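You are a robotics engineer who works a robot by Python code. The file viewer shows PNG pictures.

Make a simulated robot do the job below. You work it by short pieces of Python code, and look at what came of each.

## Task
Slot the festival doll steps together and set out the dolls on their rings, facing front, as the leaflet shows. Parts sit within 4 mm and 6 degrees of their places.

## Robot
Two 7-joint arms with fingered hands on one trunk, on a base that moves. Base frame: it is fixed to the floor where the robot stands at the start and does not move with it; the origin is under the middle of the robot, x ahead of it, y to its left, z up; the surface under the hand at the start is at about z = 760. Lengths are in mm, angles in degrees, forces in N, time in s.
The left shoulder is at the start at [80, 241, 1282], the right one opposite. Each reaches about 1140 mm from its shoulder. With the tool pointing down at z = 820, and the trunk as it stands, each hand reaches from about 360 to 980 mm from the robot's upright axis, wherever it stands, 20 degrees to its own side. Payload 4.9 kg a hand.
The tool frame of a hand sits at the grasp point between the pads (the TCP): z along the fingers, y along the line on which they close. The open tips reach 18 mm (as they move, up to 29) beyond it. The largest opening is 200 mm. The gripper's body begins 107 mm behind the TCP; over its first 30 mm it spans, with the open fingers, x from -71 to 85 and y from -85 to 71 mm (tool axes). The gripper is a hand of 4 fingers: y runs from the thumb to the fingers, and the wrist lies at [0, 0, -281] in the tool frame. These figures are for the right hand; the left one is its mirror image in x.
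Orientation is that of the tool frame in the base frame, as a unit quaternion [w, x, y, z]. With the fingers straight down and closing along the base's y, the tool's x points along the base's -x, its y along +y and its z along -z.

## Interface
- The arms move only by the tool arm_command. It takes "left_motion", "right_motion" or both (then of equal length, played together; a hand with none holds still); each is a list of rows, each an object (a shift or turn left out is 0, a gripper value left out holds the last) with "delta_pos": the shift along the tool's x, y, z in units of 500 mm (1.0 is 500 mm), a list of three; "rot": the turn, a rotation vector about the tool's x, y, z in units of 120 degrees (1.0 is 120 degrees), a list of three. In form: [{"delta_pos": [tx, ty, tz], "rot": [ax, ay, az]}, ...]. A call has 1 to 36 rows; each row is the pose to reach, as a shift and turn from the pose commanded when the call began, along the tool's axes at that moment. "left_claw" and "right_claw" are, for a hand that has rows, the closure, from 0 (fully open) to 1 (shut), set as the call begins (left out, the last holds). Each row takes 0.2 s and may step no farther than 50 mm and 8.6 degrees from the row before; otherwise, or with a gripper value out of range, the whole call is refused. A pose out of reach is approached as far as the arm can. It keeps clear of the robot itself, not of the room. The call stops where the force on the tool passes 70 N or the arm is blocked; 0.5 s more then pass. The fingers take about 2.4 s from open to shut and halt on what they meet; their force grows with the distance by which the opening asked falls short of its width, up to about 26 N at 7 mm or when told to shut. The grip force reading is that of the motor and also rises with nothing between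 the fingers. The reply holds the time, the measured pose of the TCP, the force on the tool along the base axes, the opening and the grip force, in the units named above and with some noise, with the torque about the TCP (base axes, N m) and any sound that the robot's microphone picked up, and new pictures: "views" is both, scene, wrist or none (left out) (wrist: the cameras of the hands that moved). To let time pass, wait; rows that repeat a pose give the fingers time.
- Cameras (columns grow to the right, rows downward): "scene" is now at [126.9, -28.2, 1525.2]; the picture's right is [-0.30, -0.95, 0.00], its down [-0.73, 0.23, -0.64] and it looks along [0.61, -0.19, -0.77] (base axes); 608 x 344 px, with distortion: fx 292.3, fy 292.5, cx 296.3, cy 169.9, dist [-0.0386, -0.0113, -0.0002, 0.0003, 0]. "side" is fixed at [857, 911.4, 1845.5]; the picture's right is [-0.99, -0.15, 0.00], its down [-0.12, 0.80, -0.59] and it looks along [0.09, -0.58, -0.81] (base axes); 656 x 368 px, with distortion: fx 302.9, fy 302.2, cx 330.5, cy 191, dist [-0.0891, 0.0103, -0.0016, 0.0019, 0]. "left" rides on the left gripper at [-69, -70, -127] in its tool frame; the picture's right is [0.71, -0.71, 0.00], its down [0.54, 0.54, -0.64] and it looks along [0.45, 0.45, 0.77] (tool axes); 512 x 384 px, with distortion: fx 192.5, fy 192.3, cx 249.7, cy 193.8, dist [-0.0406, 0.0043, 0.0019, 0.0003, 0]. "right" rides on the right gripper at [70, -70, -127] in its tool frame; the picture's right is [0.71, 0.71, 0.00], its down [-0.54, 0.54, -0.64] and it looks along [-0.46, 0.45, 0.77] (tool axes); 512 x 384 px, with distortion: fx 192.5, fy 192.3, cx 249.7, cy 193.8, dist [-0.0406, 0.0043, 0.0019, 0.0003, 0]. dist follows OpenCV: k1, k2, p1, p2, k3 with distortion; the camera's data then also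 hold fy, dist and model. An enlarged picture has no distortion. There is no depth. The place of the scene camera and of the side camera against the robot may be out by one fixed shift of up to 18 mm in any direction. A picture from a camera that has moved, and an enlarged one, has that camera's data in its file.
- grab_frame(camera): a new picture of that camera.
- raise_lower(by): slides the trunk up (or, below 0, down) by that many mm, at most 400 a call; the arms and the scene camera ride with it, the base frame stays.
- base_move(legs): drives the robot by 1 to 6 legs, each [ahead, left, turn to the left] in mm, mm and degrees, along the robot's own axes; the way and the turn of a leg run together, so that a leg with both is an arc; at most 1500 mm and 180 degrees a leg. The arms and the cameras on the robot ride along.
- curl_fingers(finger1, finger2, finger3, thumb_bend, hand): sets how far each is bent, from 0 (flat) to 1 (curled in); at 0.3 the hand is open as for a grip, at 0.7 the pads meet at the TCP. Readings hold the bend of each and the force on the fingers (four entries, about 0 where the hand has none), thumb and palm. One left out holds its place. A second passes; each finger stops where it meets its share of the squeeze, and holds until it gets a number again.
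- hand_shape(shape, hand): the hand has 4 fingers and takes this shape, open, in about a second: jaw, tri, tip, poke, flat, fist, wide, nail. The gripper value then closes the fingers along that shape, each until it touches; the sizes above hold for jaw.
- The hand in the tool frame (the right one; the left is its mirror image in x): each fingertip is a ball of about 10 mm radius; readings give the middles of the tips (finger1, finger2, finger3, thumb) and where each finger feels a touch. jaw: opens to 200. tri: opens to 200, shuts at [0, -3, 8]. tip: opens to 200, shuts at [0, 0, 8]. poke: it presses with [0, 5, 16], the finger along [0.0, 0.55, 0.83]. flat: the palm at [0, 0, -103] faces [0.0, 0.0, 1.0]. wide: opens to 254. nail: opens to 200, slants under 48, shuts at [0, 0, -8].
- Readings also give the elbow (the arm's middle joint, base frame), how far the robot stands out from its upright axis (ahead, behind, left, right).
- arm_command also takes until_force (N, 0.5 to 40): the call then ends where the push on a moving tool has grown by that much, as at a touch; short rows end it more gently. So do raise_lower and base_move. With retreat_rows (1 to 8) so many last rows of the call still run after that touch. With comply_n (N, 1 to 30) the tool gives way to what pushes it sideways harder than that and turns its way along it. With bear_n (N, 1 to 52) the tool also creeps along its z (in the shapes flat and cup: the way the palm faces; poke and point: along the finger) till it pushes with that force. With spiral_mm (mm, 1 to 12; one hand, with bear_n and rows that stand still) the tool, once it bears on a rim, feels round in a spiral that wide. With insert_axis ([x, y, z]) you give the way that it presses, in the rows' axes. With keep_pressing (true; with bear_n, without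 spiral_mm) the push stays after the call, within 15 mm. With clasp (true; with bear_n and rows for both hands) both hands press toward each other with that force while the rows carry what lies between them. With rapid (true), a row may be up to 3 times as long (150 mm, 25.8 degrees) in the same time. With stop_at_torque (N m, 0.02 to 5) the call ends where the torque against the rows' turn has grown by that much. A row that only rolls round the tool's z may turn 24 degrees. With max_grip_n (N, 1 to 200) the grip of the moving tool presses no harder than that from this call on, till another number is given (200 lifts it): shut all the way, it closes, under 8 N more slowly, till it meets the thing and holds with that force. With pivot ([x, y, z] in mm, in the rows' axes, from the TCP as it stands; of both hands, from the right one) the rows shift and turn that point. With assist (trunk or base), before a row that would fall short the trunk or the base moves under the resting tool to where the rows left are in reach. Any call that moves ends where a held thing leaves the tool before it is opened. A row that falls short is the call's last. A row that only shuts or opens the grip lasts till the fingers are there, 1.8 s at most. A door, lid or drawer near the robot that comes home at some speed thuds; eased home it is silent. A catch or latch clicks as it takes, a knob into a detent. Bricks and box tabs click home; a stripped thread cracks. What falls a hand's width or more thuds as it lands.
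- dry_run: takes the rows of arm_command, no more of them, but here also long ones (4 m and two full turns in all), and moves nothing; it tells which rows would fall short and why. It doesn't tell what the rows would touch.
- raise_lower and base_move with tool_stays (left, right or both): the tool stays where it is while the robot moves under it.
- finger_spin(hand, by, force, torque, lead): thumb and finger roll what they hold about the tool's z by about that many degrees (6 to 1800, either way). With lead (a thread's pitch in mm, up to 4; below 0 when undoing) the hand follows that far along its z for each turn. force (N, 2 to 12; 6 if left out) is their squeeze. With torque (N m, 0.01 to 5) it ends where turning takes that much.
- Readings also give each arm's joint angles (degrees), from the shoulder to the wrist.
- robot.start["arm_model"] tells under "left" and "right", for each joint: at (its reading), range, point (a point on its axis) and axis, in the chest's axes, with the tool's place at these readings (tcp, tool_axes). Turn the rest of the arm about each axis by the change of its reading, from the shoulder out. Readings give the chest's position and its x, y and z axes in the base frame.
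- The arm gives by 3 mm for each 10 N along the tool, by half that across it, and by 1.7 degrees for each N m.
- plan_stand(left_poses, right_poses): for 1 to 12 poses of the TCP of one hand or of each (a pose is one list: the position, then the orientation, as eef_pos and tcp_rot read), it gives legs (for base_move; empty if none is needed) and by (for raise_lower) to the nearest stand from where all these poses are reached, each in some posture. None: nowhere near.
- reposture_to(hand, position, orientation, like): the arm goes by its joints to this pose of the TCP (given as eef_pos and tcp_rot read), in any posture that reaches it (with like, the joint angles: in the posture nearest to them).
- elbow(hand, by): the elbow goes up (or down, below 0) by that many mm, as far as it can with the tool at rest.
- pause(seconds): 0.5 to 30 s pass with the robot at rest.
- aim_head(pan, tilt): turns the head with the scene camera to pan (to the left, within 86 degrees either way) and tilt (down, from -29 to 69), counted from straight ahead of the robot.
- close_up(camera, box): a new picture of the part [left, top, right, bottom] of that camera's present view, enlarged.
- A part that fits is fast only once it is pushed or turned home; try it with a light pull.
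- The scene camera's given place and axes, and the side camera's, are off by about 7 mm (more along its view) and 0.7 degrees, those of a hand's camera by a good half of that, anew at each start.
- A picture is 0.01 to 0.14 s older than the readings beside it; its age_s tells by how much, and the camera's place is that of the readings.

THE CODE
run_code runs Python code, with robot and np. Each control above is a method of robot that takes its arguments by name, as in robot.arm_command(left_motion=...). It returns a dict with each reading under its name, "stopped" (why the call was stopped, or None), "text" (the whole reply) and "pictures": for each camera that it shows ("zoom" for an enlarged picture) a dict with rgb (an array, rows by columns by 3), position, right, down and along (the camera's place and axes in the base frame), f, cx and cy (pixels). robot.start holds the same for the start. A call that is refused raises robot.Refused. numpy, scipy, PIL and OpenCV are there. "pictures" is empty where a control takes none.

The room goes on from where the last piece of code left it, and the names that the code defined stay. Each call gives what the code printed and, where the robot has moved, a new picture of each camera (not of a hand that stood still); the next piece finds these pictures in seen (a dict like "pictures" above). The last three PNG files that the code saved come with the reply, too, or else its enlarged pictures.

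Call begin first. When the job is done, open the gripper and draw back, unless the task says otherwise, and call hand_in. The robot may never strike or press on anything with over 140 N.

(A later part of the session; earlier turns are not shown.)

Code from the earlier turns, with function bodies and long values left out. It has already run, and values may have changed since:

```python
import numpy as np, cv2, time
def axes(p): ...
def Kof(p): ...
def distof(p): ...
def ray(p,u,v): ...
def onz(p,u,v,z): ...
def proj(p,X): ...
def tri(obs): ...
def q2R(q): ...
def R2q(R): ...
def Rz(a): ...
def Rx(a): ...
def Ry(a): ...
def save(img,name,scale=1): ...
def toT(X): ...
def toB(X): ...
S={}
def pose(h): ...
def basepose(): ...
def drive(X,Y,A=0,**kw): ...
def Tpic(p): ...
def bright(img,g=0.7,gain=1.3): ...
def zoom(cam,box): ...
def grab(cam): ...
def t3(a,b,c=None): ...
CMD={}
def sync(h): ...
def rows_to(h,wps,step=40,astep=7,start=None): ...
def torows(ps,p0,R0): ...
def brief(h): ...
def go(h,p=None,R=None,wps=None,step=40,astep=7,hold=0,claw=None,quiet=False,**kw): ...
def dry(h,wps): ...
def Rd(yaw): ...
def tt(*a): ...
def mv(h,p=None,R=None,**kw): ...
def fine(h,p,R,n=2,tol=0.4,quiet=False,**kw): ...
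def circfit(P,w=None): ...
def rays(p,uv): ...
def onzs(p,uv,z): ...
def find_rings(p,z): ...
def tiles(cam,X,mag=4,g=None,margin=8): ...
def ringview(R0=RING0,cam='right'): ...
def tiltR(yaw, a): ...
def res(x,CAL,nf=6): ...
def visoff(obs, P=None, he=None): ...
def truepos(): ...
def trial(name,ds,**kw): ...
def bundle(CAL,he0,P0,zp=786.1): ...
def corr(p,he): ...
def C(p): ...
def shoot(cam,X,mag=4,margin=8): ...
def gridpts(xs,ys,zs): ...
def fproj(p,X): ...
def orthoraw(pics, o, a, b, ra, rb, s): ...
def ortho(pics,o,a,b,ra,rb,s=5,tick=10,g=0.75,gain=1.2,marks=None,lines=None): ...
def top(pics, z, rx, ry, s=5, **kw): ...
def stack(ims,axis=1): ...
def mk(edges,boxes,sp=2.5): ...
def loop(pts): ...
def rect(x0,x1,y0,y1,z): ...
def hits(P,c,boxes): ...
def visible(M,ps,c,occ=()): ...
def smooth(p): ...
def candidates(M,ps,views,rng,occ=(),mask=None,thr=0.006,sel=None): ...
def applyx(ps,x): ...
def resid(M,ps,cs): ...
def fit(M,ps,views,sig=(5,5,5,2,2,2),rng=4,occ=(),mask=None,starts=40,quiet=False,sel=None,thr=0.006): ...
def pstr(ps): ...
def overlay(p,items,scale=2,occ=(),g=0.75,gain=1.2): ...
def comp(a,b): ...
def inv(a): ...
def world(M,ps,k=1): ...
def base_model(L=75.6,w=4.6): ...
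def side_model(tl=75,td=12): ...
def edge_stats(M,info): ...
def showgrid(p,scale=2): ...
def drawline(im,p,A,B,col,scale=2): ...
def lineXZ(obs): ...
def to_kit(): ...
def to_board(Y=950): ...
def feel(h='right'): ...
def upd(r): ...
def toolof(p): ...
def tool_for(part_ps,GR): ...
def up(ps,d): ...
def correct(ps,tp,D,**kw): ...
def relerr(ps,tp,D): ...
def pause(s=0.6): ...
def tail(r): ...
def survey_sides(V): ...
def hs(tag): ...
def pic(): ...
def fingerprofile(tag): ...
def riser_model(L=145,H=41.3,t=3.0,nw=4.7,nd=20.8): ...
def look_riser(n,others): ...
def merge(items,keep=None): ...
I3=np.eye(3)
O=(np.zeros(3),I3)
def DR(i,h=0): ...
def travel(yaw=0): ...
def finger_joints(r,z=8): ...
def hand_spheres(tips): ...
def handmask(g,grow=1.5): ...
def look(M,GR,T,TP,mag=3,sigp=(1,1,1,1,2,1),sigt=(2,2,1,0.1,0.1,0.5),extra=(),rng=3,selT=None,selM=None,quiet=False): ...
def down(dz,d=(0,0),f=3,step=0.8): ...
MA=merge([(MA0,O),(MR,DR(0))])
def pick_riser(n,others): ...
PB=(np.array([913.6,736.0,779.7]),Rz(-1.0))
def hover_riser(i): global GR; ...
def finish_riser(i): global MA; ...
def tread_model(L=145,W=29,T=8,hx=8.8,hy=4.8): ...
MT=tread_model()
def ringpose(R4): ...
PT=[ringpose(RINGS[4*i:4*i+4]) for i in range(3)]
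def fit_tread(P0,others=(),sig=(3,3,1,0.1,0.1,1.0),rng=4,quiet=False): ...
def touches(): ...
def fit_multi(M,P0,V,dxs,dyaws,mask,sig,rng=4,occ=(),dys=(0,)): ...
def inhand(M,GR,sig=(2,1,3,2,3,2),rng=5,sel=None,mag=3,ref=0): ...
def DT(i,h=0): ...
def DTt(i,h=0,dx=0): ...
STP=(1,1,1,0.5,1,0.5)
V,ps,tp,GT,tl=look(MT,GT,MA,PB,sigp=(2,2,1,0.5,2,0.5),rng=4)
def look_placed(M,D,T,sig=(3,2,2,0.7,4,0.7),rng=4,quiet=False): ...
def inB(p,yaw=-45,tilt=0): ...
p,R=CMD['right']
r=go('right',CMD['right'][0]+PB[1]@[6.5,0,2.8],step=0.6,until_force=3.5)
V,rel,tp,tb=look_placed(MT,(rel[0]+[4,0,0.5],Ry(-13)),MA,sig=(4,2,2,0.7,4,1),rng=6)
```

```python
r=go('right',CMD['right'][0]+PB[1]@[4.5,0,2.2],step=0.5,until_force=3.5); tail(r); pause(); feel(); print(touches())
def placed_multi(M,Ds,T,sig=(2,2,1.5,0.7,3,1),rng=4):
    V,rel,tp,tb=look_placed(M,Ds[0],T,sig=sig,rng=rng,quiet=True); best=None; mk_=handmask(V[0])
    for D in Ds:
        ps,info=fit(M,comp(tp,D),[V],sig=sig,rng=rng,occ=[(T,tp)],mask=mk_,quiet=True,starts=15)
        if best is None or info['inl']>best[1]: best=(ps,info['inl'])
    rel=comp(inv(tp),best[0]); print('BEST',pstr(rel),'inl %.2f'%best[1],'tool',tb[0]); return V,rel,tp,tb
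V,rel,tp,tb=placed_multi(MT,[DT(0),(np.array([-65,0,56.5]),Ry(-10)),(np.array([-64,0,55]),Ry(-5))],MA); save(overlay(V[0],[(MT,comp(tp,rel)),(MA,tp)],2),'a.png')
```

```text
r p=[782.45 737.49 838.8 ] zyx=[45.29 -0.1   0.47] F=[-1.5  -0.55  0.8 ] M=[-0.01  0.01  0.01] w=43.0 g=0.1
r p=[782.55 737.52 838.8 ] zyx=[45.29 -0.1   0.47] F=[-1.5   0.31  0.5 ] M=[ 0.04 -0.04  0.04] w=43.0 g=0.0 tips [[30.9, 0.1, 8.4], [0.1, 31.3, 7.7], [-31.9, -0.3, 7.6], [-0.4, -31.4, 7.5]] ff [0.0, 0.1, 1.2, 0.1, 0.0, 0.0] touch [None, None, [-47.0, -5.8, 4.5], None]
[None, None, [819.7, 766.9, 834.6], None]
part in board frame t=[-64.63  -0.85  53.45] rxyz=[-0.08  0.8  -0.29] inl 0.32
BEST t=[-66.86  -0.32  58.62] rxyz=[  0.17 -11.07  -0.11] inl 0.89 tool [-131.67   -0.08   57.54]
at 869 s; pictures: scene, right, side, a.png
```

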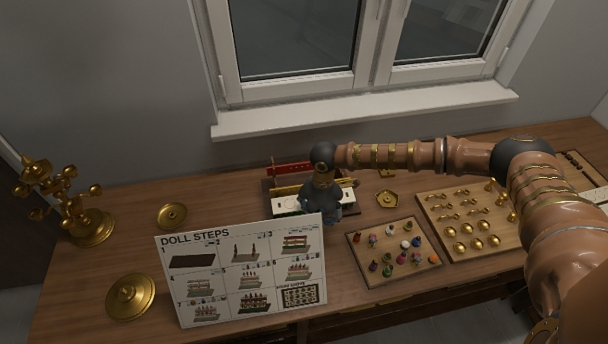

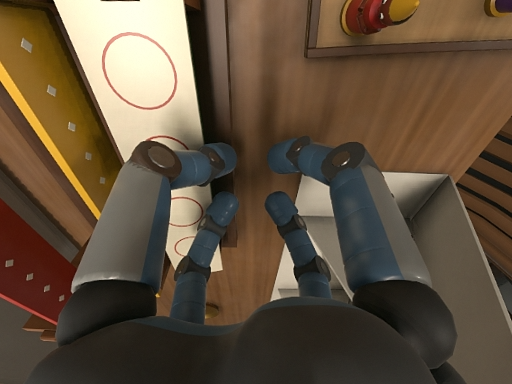

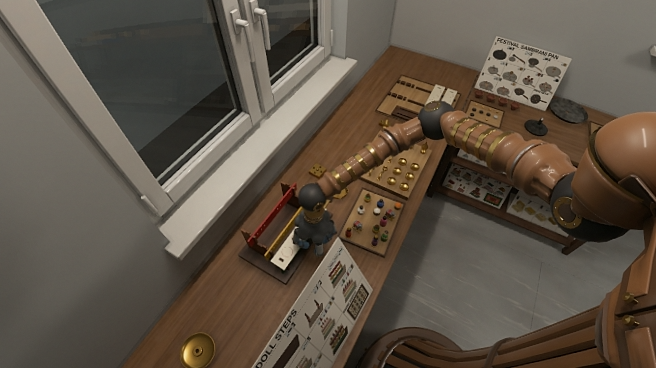

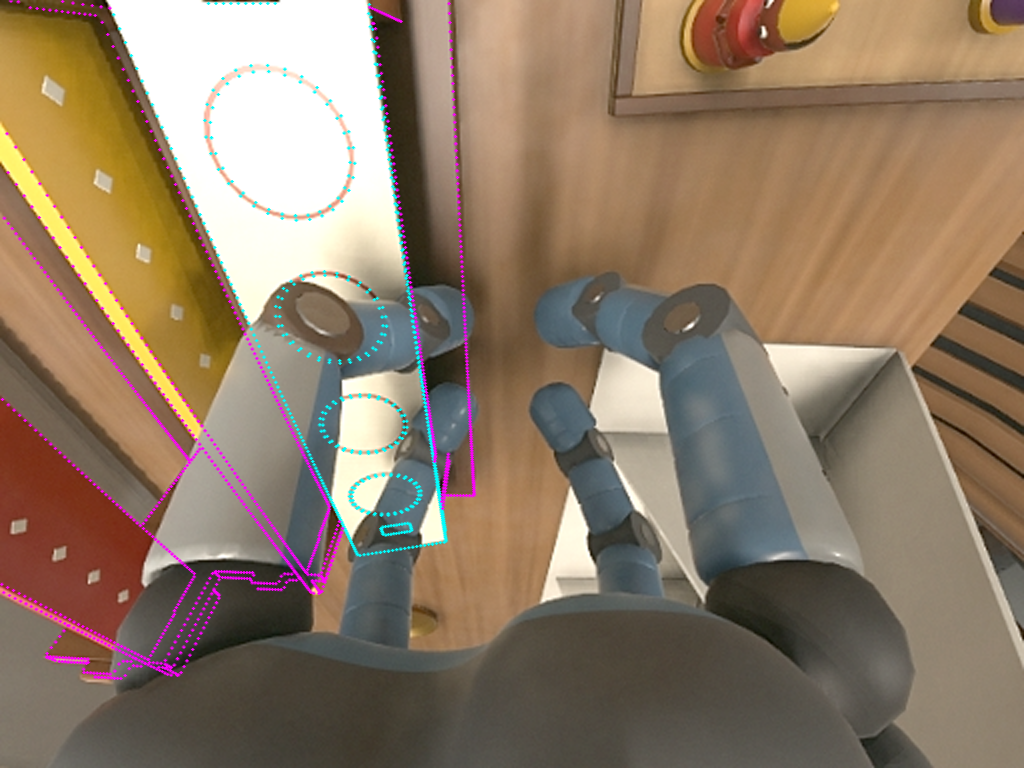

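```python
r=go('right',CMD['right'][0]+PB[1]@[3,0,0.6],step=0.4,until_force=4); tail(r); pause(); feel(); print(touches())
V,rel,tp,tb=placed_multi(MT,[DT(0),(np.array([-65,0,57.5]),Ry(-10)),(np.array([-64,0,55]),Ry(-5))],MA); save(overlay(V[0],[(MT,comp(tp,rel)),(MA,tp)],2),'a.png')
```

```text
r p=[786.73 737.13 838.4 ] zyx=[45.18 -0.01  0.41] F=[-0.21 -0.29  0.  ] M=[-0.02  0.   -0.01] w=42.7 g=0.1
r p=[786.77 737.04 838.4 ] zyx=[45.18 -0.01  0.41] F=[0.05 0.44 0.3 ] M=[-0.    0.03 -0.03] w=42.7 g=0.1 tips [[30.9, 0.1, 8.4], [0.1, 31.3, 7.7], [-30.6, 0.0, 7.7], [-0.4, -31.4, 7.5]] ff [0.1, 0.0, 0.1, 0.0, 0.0, 0.1] touch None
[]
part in board frame t=[-62.66   0.07  53.22] rxyz=[ 0.11  0.5  -0.14] inl 0.98
BEST t=[-62.66   0.08  53.22] rxyz=[ 0.11  0.5  -0.14] inl 0.98 tool [-127.54    0.02   58.62]
at 872 s; pictures: scene, right, side, a.png
```

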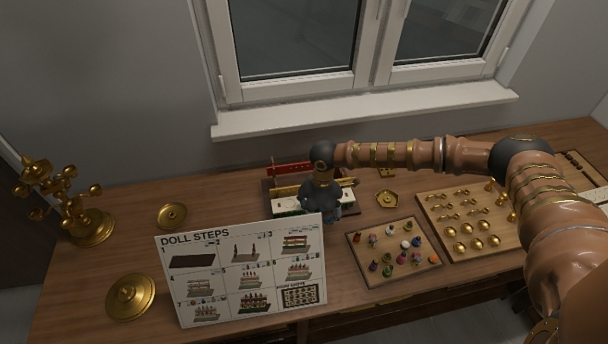

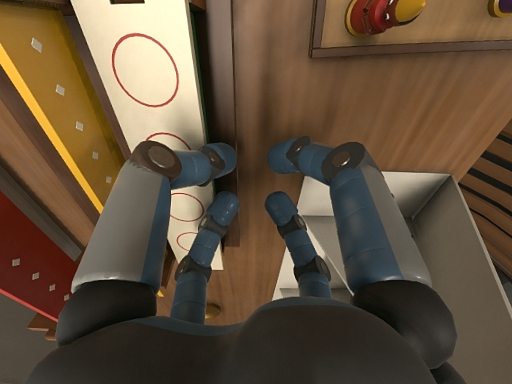

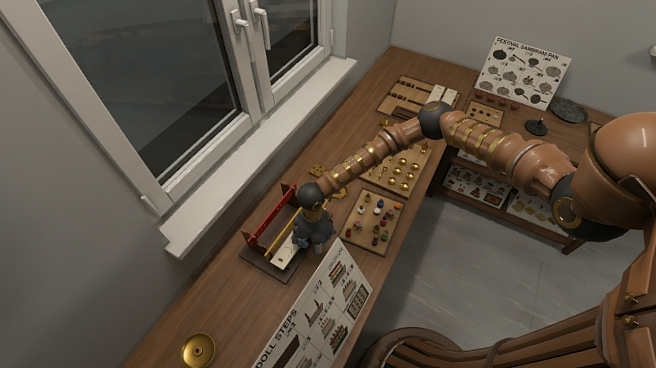

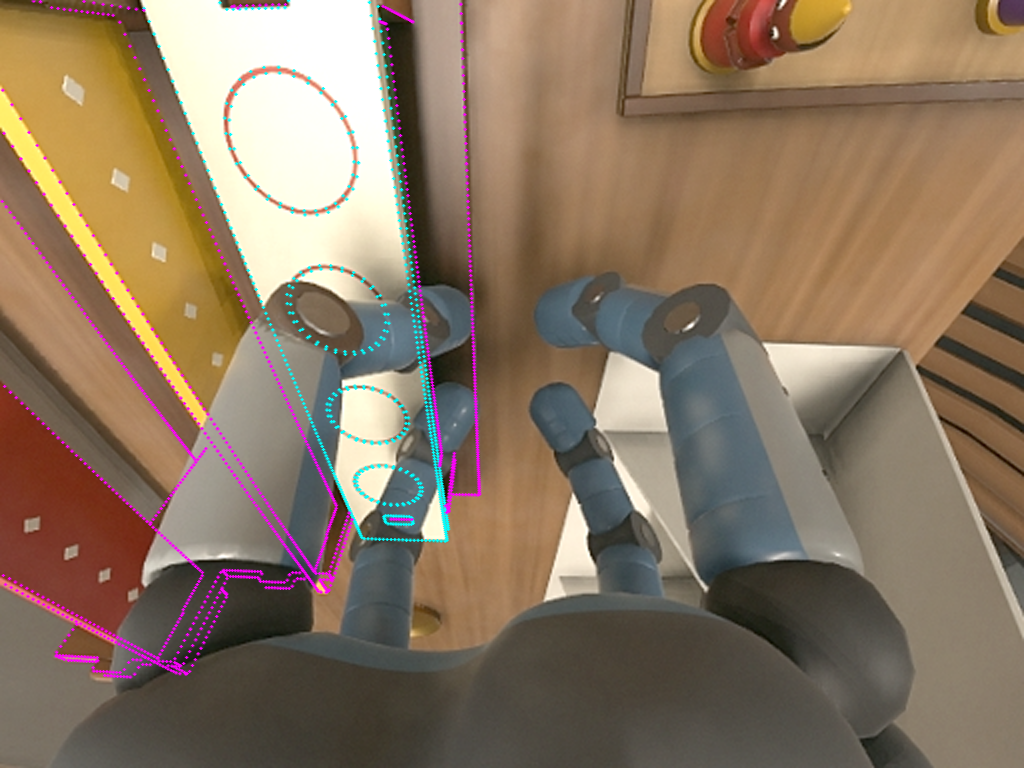

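```python
go('right',CMD['right'][0]+[-8,0,0],step=2,quiet=True)
go('right',CMD['right'][0]+[0,0,60],step=10,quiet=True)
go('right',*inB([-90,0,135],-45),step=10,astep=6,claw=0.88)
def press_tread(i):
    x=-66+62*i; h=45*(i+1)+8
    fine('right',*inB([x,0,h+45],-45),n=1,step=10,quiet=True)
    go('right',*inB([x,0,h+25],-45),step=4,quiet=True)
    r=down(9,f=6,step=0.5); print(S['right_finger forces'],touches())
    go('right',CMD['right'][0]+[0,0,20],step=4,quiet=True)
    go('right',*inB([x+20,0,h+150],-45),step=15,claw=0.3,hold=6,quiet=True)
    V,rel,tp,tb=look_placed(MT,DT(i),MA,sig=(1,1,1,0.5,1,0.5),rng=3); save(overlay(V[0],[(MT,comp(tp,rel)),(MA,tp)],2),'a.png')
    return V,rel,tp
V,rel,tp=press_tread(0); TREL={0:rel}
MA=merge([(MA,O),(MT,(rel[0]*[1,1,0]+[0,0,53],I3))])
```

```text
r p=[823.78 737.96 911.9 ] zyx=[-45.92   0.36  -0.03] F=[-0.17  0.47  0.4 ] M=[ 0.02 -0.02  0.02] w=24.7 g=0.1
STOPPED: stopped in row 18 (right hand): the force on the tool changed by as much as was asked; the commanded pose now lies on the row's line, as far along as the tool got
r p=[847.84 736.49 852.4 ] zyx=[-46.33  -0.03  -0.36] F=[0.31 0.32 0.9 ] M=[ 0.01  0.   -0.03] w=25.1 g=0.1
[1.2, 0.1, 0.0, 0.1, 0.0, 0.1] [[835.3, 750.9, 832.1], None, None, None]
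fit t=[914.2  735.1  780.71] rxyz=[ 0.03  0.09 -1.04] n 1469 inl 0.92 sd [0.04 0.04 0.05 0.03 0.03 0.02]
fit t=[851.84 736.37 833.77] rxyz=[ 0.11  0.66 -1.13] n 524 inl 0.98 sd [0.06 0.07 0.23 0.16 0.25 0.04]
part in board frame t=[-62.46   0.15  52.96] rxyz=[ 0.08  0.58 -0.08] inl 0.98
at 892 s; pictures: scene, right, side, a.png
```

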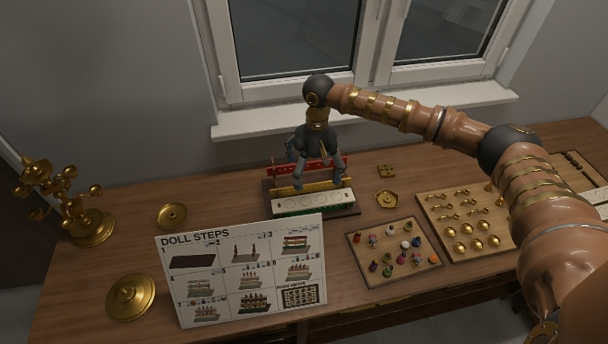

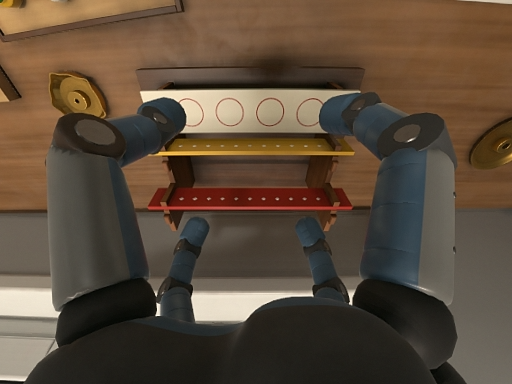

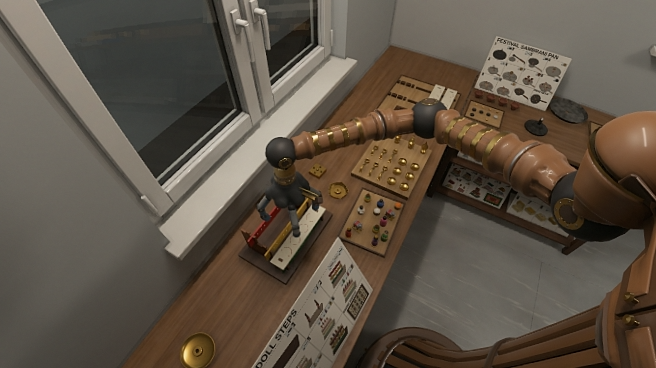

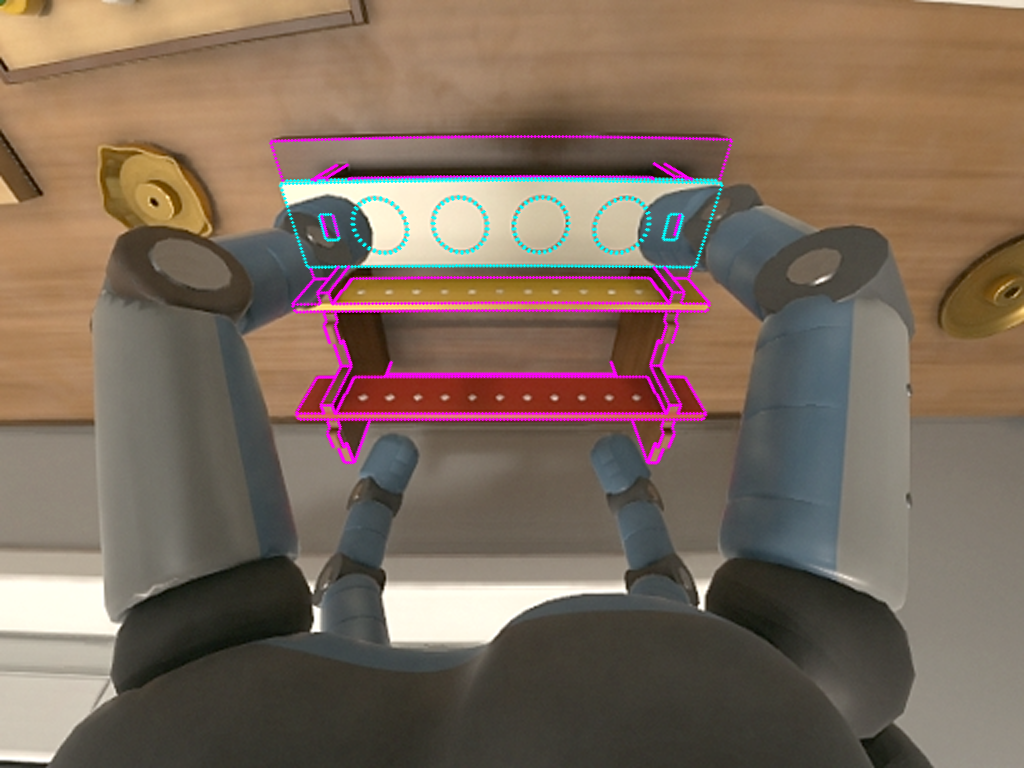

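```python
travel(-45); to_kit()
go('right',claw=0.5,hold=4,quiet=True,max_grip_n=12)
fine('right',[680,-368,1000],Rd(-45),n=0,step=30)
fine('right',[674.5,-368,850],Rd(-45),n=1,step=20)
V,ps,rel=fit_tread(PT[1]); print(rel[0])
fine('right',[674.6,-368,812],Rd(-45.0),n=1,step=5)
r=down(12,f=3,step=0.6); feel(); print(touches())
sync('right'); p,R=CMD['right']; p=np.array([674.6,-368,p[2]])
r=go('right',wps=[(p+[3,0,0],R),(p+[6,0,-1.5],R),(p+[10,0,-3],R),(p+[11.5,0,-7],R)],step=0.5,until_force=4.5); pause(); feel(); print(touches())
V,ps,rel=fit_tread((PT[1][0]+[14,0,0],Rz(0)),quiet=True)
PTc=fit_multi(MT,(PT[1][0]+[14,0,0],Rz(0)),V,(-8,-4,0,4),(-3,0,3),handmask(V[0]),(3,3,1,0.1,0.1,1))
save(overlay(V[0],[(MT,PTc)],2),'a.png')
```

```text
r p=[ 767.96  615.9  1131.1 ] zyx=[-45.09   0.    -0.  ] F=[-0.72 -0.37  0.3 ] M=[0.02 0.04 0.  ] w=140.0 g=0.0
base [112.8  399.68   1.3 ] None
base [102.71  46.43   0.4 ] None
r p=[ 676.56 -369.16  999.6 ] zyx=[-44.84   0.11   0.02] F=[ 0.69  0.15 -0.2 ] M=[0.   0.02 0.01] w=99.7 g=0.0
r p=[ 674.34 -367.74  849.2 ] zyx=[-44.84   0.02  -0.11] F=[-0.92 -0.97  0.1 ] M=[-0.02 -0.02  0.  ] w=99.7 g=0.0
fit t=[ 667.37 -367.46  786.07] rxyz=[0.01 0.01 0.91] n 365 inl 0.88 sd [0.12 0.11 0.26 0.09 0.1  0.05]
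[ 7.24  0.08 63.67]
r p=[ 674.97 -366.24  812.3 ] zyx=[-44.84   0.02  -0.11] F=[-0.26  0.12  0.6 ] M=[-0.01  0.01  0.  ] w=99.7 g=0.0
STOPPED: stopped in row 17 (right hand): the force on the tool changed by as much as was asked; the commanded pose now lies on the row's line, as far along as the tool got
r p=[ 674.68 -368.36  804.2 ] zyx=[-44.84   0.02  -0.11] F=[-0.49 -0.71  0.4 ] M=[ 0.02  0.02 -0.02] w=99.8 g=0.0
r p=[ 674.68 -368.36  804.2 ] zyx=[-44.84   0.02  -0.11] F=[-0.49 -0.71  0.4 ] M=[ 0.02  0.02 -0.02] w=99.8 g=0.0 tips [[59.8, 0.3, 8.0], [-0.6, 59.7, 7.5], [-59.9, 0.3, 7.7], [0.2, -59.9, 8.2]] ff [0.0, 0.0, 0.1, 0.0, 0.0, 0.0] touch None
[]
STOPPED: stopped in row 24 (right hand): the force on the tool changed by as much as was asked; the commanded pose now lies on the row's line, as far along as the tool got
r p=[ 685.53 -367.5   802.4 ] zyx=[-45.19   0.16  -0.2 ] F=[-1.04 -0.06  2.  ] M=[ 0.02  0.09 -0.02] w=100.6 g=0.0
r p=[ 685.64 -367.78  802.5 ] zyx=[-45.25   0.16  -0.2 ] F=[-1.52  0.08  2.  ] M=[-0.02  0.1  -0.05] w=100.0 g=0.1 tips [[59.8, 0.3, 8.0], [-0.6, 59.7, 7.5], [-59.9, 0.3, 7.7], [0.2, -59.9, 8.2]] ff [1.1, 0.0, 0.0, 0.0, 1.4, 0.1] touch [[57.8, 4.3, 17.2], None, None, [-0.9, -57.9, 16.4]]
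[[647.9, -323.8, 785.3], None, None, [645.1, -409.2, 786.4]]
best t=[ 674.93 -369.97  785.37] rxyz=[-0.    0.04 -2.12] 1.0
at 924 s; pictures: scene, right, left, side, a.png
```

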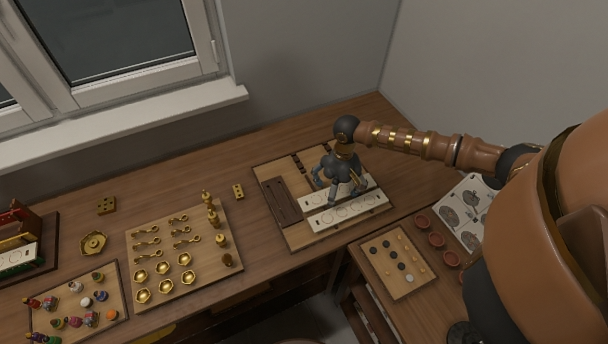

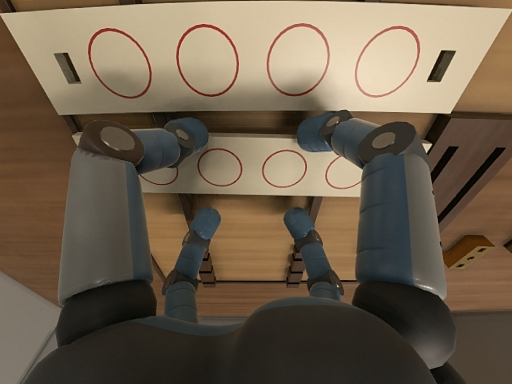

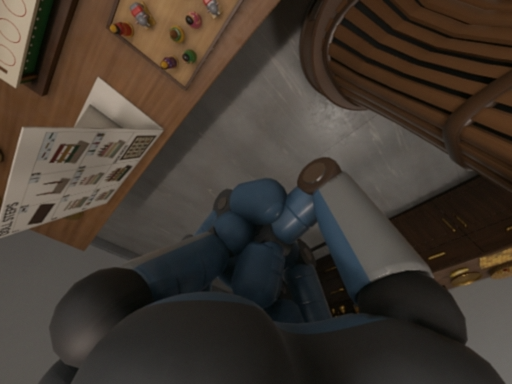

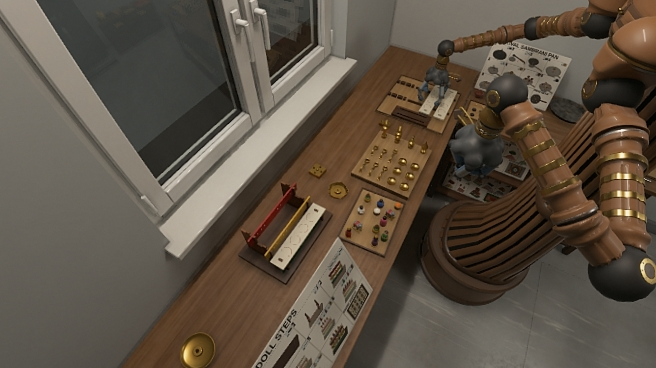

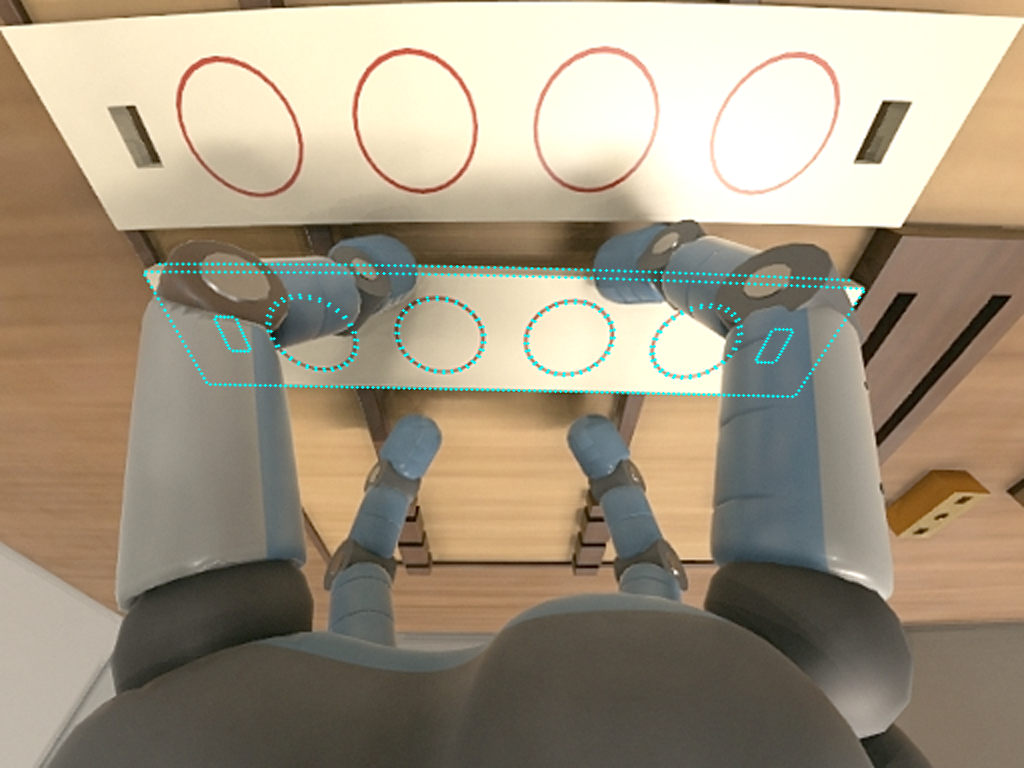

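```python
sync('right'); p,R=CMD['right']
r=go('right',wps=[([681,-368.5,802],R),([680,-368.5,799],R),([686,-368.5,799],R),([685,-368.5,795],R),([688,-368.5,795],R),([686,-368.5,791],R)],step=0.6,until_force=4.5); pause(); feel(); print(touches())
V,ps,rel=fit_tread((PT[1][0]+[18,0,0],Rz(0)),quiet=True)
PTc=fit_multi(MT,(PT[1][0]+[18,0,0],Rz(0)),V,(-8,-4,0,4),(-3,0,3),handmask(V[0]),(3,3,1,0.1,0.1,1))
rel=comp(inv(PTc),toolof(V[0])); print(rel[0])
save(overlay(V[0],[(MT,PTc)],2),'a.png')
```

```text
r p=[ 683.9  -367.98  790.5 ] zyx=[-45.25   0.03  -0.11] F=[0.37 0.45 0.  ] M=[-0.03 -0.    0.  ] w=99.9 g=0.0
r p=[ 683.94 -368.08  790.5 ] zyx=[-45.35   0.03  -0.11] F=[-0.33 -0.55 -0.2 ] M=[0.02 0.02 0.  ] w=99.9 g=0.1 tips [[58.8, -0.2, 8.2], [-0.6, 59.7, 7.5], [-59.9, 0.3, 7.7], [0.2, -59.9, 8.2]] ff [0.0, 0.0, 0.1, 0.1, 0.1, 0.0] touch None
[]
best t=[ 682.39 -367.25  786.9 ] rxyz=[-0.01  0.03 -0.8 ] 0.9933110367892977
[ 1.01 -0.42  4.51]
at 935 s; pictures: scene, right, side, a.png
```

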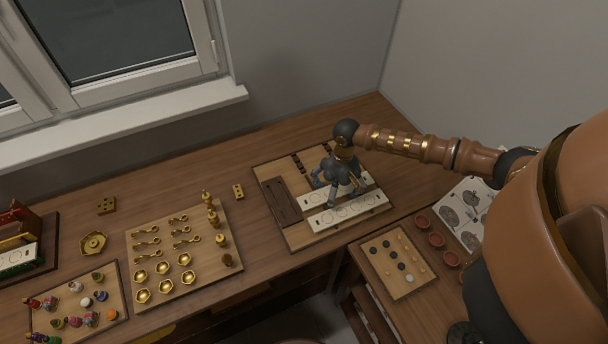

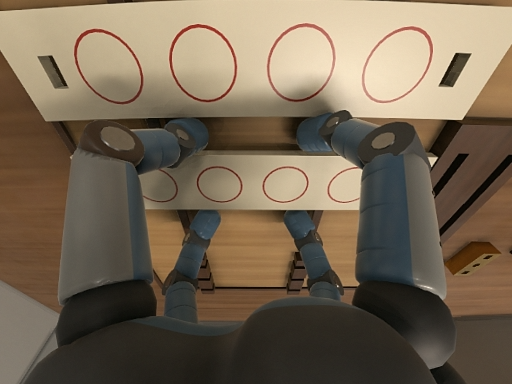

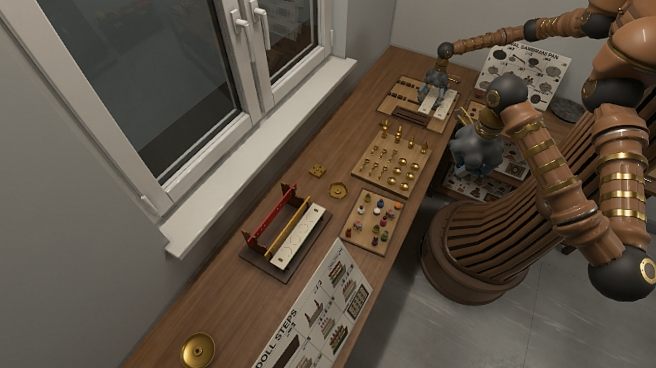

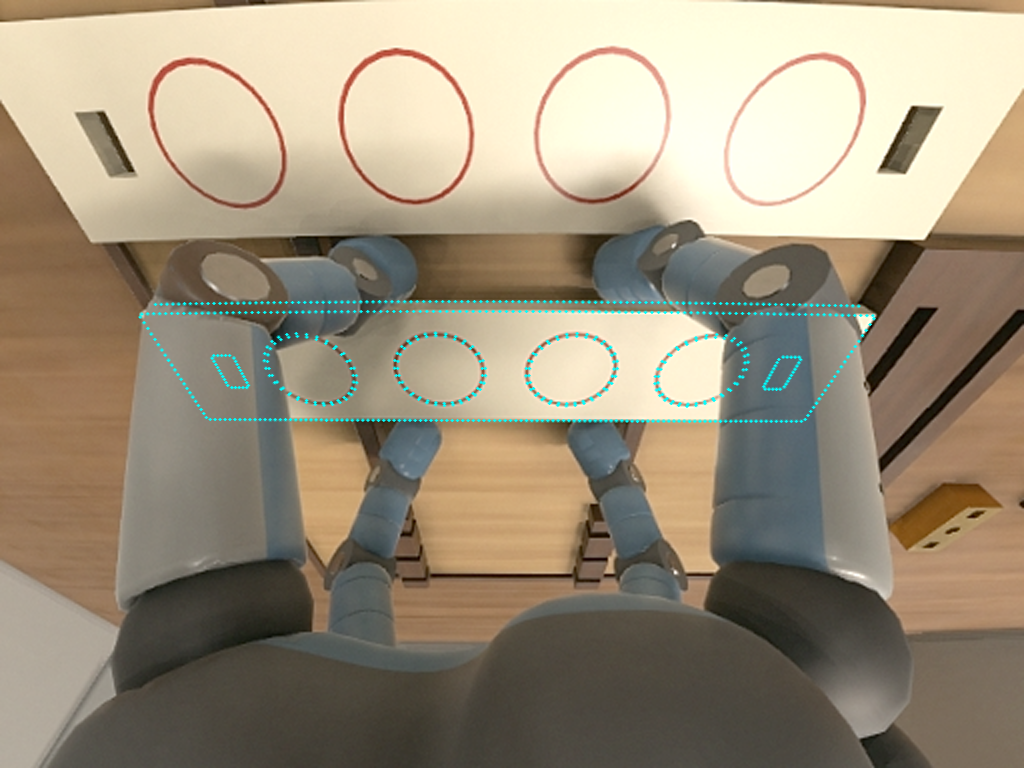

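```python
def grip_and_carry_tread(i):
    global GT
    r=go('right',claw=1.0,hold=4,max_grip_n=12); pause(); feel()
    r=go('right',CMD['right'][0]+[0,0,12],step=1.2,until_force=5); assert not r['stopped']
    V,ps,GT=inhand(MT,inv((np.array([0,-2,4.]),Rd(-45))),sig=(2,2,2,1,3,1),rng=4,ref=-45)
    r=go('right',CMD['right'][0]+[0,0,40],step=5); r=go('right',CMD['right'][0]+[0,0,120],step=15); pause()
    V,ps,GT=inhand(MT,GT,sig=(2,2,2,1,2,1),rng=3,ref=-45)
    travel(-45); to_board(930)
    pt,Rt=tool_for(comp(PB,DT(i,110 if i<2 else 70)),GT); pt=pt+[-5,0,0]
    sync('right'); go('right',wps=[([845,680,1100],Rt),([pt[0],pt[1],1060],Rt),(pt,Rt)],step=20,hold=1)
    r=go('right',claw=1.0,hold=6,max_grip_n=5); pause(1); feel()
    V,ps,GT=inhand(MT,GT,sig=(2,2,2,1,2,1),rng=4,ref=-45)
grip_and_carry_tread(1)
pt,Rt=tool_for(comp(PB,DTt(1,50)),GT)
go('right',pt,Rt,step=8,astep=3,hold=1)
V,ps,tp,GT,tl=look(MT,GT,MA,PB,sigp=STP); print('err',*relerr(ps,tp,DTt(1,50)))
for h in (20,6):
    correct(ps,tp,DTt(1,h,0.5),step=3,until_force=4)
    V,ps,tp,GT,tl=look(MT,GT,MA,PB,sigp=STP); e,a=relerr(ps,tp,DTt(1,h,0.5)); print('err',e,a)
feel(); save(overlay(V[0],[(MT,ps),(MA,tp)],2),'a.png')
```

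```text
r p=[ 685.29 -366.84  790.3 ] zyx=[-45.25   0.03  -0.11] F=[ 0.25  0.2  -0.6 ] M=[ 0.05  0.02 -0.01] w=83.1 g=11.7
r p=[ 685.33 -366.93  790.3 ] zyx=[-45.25   0.03  -0.11] F=[-1.03 -0.38  0.7 ] M=[-0.03 -0.01 -0.01] w=83.1 g=12.1 tips [[46.2, -3.5, 6.6], [-2.7, 47.6, 6.6], [-48.1, 3.0, 7.0], [0.6, -49.7, 6.9]] ff [11.1, 11.1, 13.0, 0.0, 12.8, 0.1] touch [[43.0, 2.0, 7.0], [1.2, 42.5, 6.6], [-44.4, -1.2, 6.7], [-6.0, -44.4, 7.0]]
r p=[ 685.46 -366.99  802.9 ] zyx=[-45.35   0.03  -0.11] F=[ 0.37  0.45 -1.5 ] M=[-0.01  0.04  0.  ] w=83.1 g=11.7
fit t=[ 685.8  -364.42  799.03] rxyz=[-0.63  0.74  0.  ] n 259 inl 0.97 sd [0.14 0.08 0.19 0.13 0.21 0.11]
in hand t=[ 0.46  2.89 -3.53] rxyz=[-0.59  0.72  0.29]
r p=[ 684.71 -368.75  844.9 ] zyx=[-45.35   0.03  -0.11] F=[-0.03  0.09 -0.8 ] M=[-0.01  0.02  0.02] w=83.1 g=11.8
r p=[ 685.88 -369.92  962.8 ] zyx=[-45.35   0.03  -0.11] F=[-0.72 -0.37 -0.8 ] M=[-0.03 -0.01  0.02] w=83.1 g=11.7
fit t=[ 685.53 -364.83  958.13] rxyz=[-0.7   0.73  0.07] n 259 inl 0.97 sd [0.14 0.08 0.19 0.13 0.2  0.11]
in hand t=[ 0.46  2.9  -3.54] rxyz=[-0.63  0.6   0.28]
r p=[ 722.77 -273.92 1129.5 ] zyx=[-44.68  -0.07   0.34] F=[-0.59 -0.43 -0.9 ] M=[0.   0.02 0.02] w=83.1 g=12.0
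base [129.6  449.43   0.3 ] None
base [146.78 928.82   1.3 ] None
r p=[908.48 731.85 991.1 ] zyx=[-46.17  -0.66   0.32] F=[ 0.71  0.68 -1.1 ] M=[-0.03 -0.01 -0.02] w=83.1 g=12.3
r p=[908.57 731.89 991.2 ] zyx=[-46.17  -0.55   0.34] F=[-0.86  0.32 -0.6 ] M=[-0.01  0.02  0.02] w=84.5 g=4.5
r p=[908.57 731.89 991.2 ] zyx=[-46.17  -0.55   0.34] F=[-0.18 -0.38 -1.1 ] M=[-0.03  0.01  0.  ] w=84.5 g=5.3 tips [[48.8, -2.2, 7.1], [-2.5, 48.9, 6.0], [-50.7, 3.4, 7.0], [-0.1, -50.4, 7.2]] ff [5.1, 5.3, 5.2, 0.0, 5.4, 0.1] touch [[44.2, 3.3, 7.2], [3.0, 43.9, 6.7], [-45.4, -1.9, 6.7], [-4.6, -45.4, 8.4]]
fit t=[908.48 733.65 987.28] rxyz=[-0.41  0.63 -0.86] n 262 inl 0.96 sd [0.15 0.09 0.2  0.19 0.22 0.15]
in hand t=[ 0.39  2.77 -3.86] rxyz=[-0.71  1.27  0.41]
r p=[894.95 733.64 935.8 ] zyx=[-46.28 -16.96   0.3 ] F=[ 0.07 -0.19 -0.4 ] M=[0.01 0.01 0.  ] w=84.1 g=5.3
fit t=[895.21 735.85 930.65] rxyz=[ -0.17 -16.09  -0.99] n 264 inl 0.94 sd [0.19 0.08 0.15 0.13 0.21 0.18]
fit t=[913.2  735.46 779.21] rxyz=[ 0.01  0.04 -0.99] n 1398 inl 0.95 sd [0.03 0.03 0.05 0.03 0.03 0.02]
err [-1.12  0.11 -0.6 ] [-0.04 -0.23  0.01]
fit t=[897.34 736.52 903.09] rxyz=[ -0.05 -16.17  -0.99] n 263 inl 0.95 sd [0.19 0.08 0.15 0.13 0.21 0.18]
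fit t=[913.59 736.04 779.71] rxyz=[ 0.1   0.02 -0.99] n 1355 inl 0.86 sd [0.03 0.04 0.06 0.03 0.03 0.02]
err [0.67 0.42 0.92] [-0.01 -0.3   0.01]
fit t=[897.41 735.24 886.88] rxyz=[  0.01 -15.58  -1.01] n 263 inl 0.95 sd [0.19 0.08 0.16 0.13 0.21 0.18]
fit t=[913.54 735.71 779.7 ] rxyz=[ 0.19 -0.05 -1.01] n 1165 inl 0.85 sd [0.04 0.05 0.05 0.04 0.03 0.02]
err [ 0.34 -0.4  -1.25] [-0.04  0.37  0.03]
r p=[897.05 732.27 892.  ] zyx=[-46.11 -16.48   0.31] F=[-0.64  0.3  -1.2 ] M=[-0.01 -0.01  0.02] w=84.2 g=5.0 tips [[48.8, -2.2, 7.1], [-2.5, 48.9, 6.0], [-50.5, 2.5, 6.7], [0.2, -50.6, 7.5]] ff [5.0, 4.8, 5.0, 0.0, 5.1, 0.0] touch [[44.1, 3.0, 7.6], [2.7, 43.8, 6.8], [-44.5, -2.2, 6.7], [-5.8, -45.2, 8.1]]
at 969 s; pictures: scene, right, left, side, a.png
```

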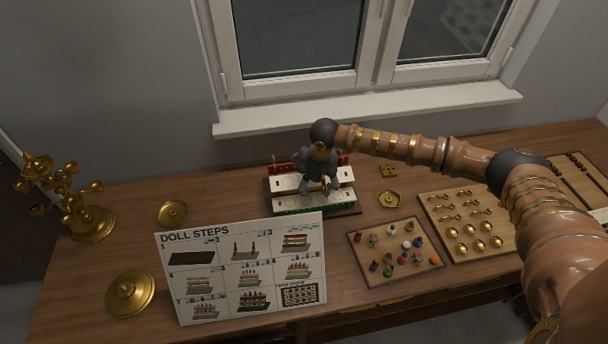

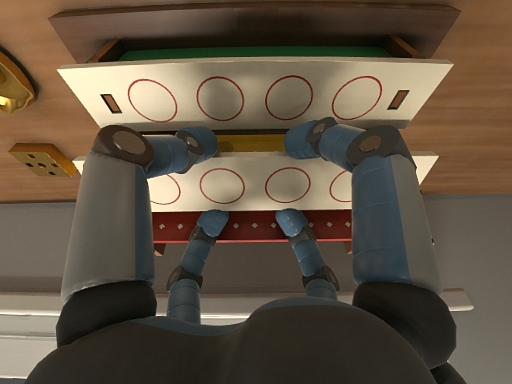

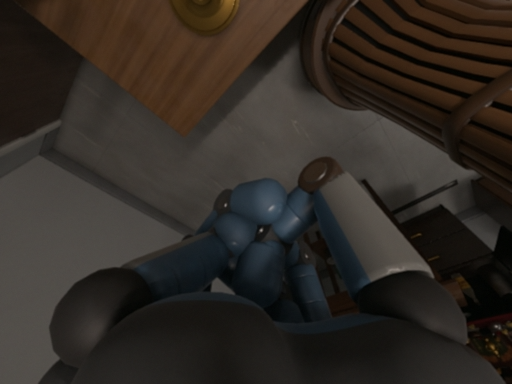

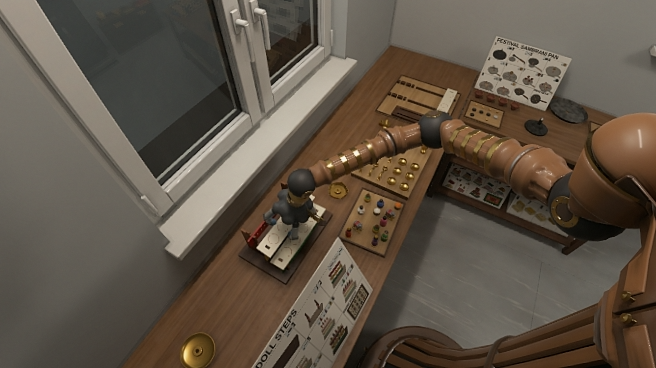

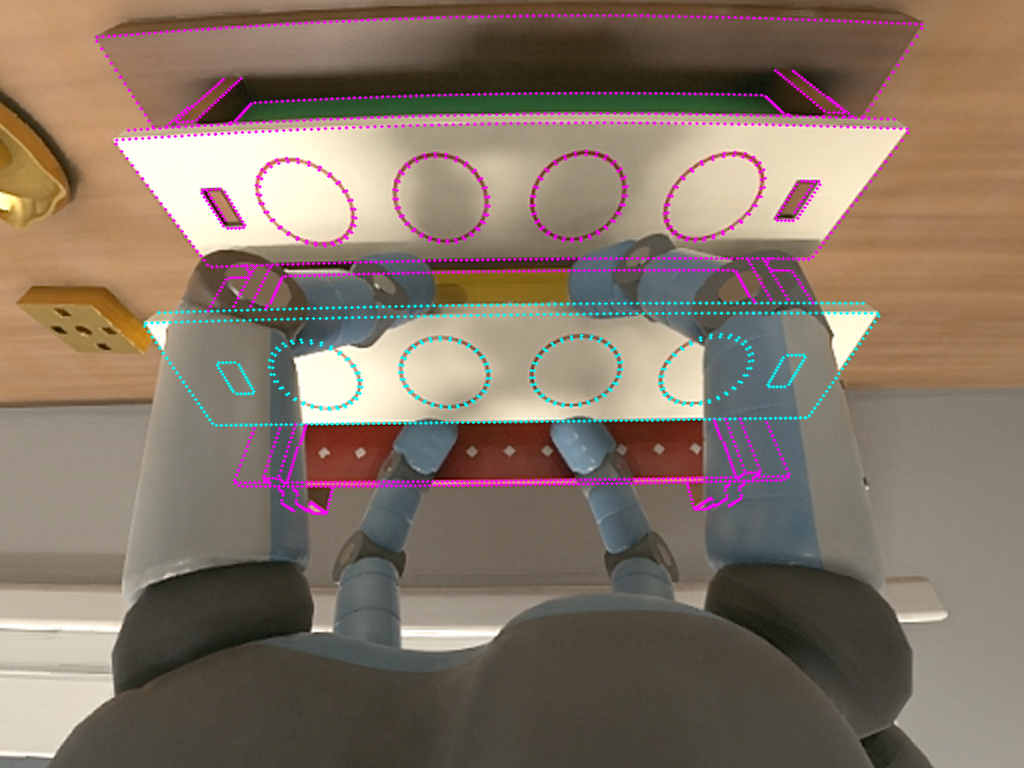

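```python
import inspect
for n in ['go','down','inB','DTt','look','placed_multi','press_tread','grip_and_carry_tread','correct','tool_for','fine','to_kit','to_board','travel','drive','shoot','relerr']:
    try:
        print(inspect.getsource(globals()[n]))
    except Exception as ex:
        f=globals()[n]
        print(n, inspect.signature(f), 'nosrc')
print(pose('right'))
print(GT)
```

```text
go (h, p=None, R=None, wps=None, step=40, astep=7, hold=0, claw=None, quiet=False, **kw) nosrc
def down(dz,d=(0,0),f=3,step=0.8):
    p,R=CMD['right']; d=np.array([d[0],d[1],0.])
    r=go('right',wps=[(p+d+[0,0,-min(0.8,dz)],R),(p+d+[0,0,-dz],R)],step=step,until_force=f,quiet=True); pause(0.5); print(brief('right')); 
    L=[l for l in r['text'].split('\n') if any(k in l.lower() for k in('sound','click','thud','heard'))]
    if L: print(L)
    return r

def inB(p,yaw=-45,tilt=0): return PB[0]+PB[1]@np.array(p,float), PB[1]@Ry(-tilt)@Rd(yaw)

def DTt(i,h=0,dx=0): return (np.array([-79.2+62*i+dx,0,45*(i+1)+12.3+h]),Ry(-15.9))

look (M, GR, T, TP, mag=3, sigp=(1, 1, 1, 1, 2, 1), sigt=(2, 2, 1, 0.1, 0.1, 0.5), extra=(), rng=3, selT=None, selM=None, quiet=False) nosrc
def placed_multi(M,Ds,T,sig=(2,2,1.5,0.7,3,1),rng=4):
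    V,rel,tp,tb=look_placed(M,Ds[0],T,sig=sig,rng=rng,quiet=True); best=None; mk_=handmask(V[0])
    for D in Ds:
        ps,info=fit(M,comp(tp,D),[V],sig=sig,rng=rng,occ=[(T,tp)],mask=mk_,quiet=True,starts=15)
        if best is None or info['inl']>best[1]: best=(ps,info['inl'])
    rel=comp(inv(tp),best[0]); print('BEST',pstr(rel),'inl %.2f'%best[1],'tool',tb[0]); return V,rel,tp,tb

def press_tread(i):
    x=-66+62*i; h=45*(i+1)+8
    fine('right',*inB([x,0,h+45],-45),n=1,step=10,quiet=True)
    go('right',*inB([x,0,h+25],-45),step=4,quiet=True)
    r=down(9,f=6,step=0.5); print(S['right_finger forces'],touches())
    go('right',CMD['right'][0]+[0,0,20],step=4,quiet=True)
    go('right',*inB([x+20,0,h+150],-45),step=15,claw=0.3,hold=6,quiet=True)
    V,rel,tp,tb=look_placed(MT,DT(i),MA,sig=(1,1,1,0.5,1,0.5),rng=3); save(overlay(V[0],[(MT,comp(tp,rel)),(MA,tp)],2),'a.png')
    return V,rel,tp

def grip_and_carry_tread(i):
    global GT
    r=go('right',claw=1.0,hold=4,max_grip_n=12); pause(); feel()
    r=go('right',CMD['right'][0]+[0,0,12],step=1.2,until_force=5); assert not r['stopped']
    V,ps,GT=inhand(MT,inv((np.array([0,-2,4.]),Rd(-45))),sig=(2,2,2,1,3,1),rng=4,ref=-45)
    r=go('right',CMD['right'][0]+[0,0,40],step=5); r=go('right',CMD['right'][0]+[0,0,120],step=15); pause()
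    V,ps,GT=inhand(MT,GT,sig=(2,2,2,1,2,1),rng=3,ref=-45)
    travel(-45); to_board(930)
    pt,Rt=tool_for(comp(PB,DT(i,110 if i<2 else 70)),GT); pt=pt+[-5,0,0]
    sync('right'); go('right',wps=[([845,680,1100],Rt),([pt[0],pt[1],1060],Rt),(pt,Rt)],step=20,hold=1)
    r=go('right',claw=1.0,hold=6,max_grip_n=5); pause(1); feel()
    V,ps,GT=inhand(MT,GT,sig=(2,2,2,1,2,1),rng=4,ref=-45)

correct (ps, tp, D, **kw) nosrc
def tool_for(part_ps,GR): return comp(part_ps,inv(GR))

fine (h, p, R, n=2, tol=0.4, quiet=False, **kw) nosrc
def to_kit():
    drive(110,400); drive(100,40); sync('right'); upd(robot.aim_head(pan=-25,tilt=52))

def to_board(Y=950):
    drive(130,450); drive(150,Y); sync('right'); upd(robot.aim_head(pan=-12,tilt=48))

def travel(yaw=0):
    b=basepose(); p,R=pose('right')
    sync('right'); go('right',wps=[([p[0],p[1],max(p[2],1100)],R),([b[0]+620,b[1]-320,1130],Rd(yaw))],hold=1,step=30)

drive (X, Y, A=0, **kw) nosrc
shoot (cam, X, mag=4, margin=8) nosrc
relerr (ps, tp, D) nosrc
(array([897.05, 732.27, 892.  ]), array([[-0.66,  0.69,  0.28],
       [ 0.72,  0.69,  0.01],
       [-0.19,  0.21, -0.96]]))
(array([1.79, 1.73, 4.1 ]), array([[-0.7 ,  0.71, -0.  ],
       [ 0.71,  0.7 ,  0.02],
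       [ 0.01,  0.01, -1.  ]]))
at 969 s; pictures: none, as the robot has not moved
```

```python
r=down(7,d=(0,0.4),f=3,step=0.5)
print(r['stopped'])
res=look(MT,GT,MA,PB,sigp=STP)
print([type(x) for x in res])
V,ps,tp=res[:3]
print(relerr(ps,tp,DTt(1,0,0.5)))
save(overlay(V[0] if isinstance(V,list) else V,[(MT,ps),(MA,tp)],2),'a.png')
```

```text
STOPPED: stopped in row 15 (right hand): the force on the tool changed by as much as was asked; the commanded pose now lies on the row's line, as far along as the tool got
r p=[894.77 734.74 886.7 ] zyx=[-46.11 -16.48   0.31] F=[0.  0.  0.6] M=[-0.04  0.01 -0.02] w=84.3 g=4.6
stopped in row 15 (right hand): the force on the tool changed by as much as was asked; the commanded pose now lies on the row's line, as far along as the tool got
fit t=[898.06 735.35 881.82] rxyz=[ -0.08 -15.78  -1.1 ] n 263 inl 0.94 sd [0.19 0.08 0.15 0.13 0.22 0.17]
fit t=[914.71 734.54 779.24] rxyz=[ 0.15 -0.12 -1.11] n 1135 inl 0.88 sd [0.04 0.05 0.06 0.04 0.03 0.02]
[<class 'list'>, <class 'tuple'>, <class 'tuple'>, <class 'tuple'>, <class 'tuple'>]
(array([0.32, 0.76, 0.23]), array([-0.08,  0.24,  0.03]))
at 973 s; pictures: scene, right, side, a.png
```

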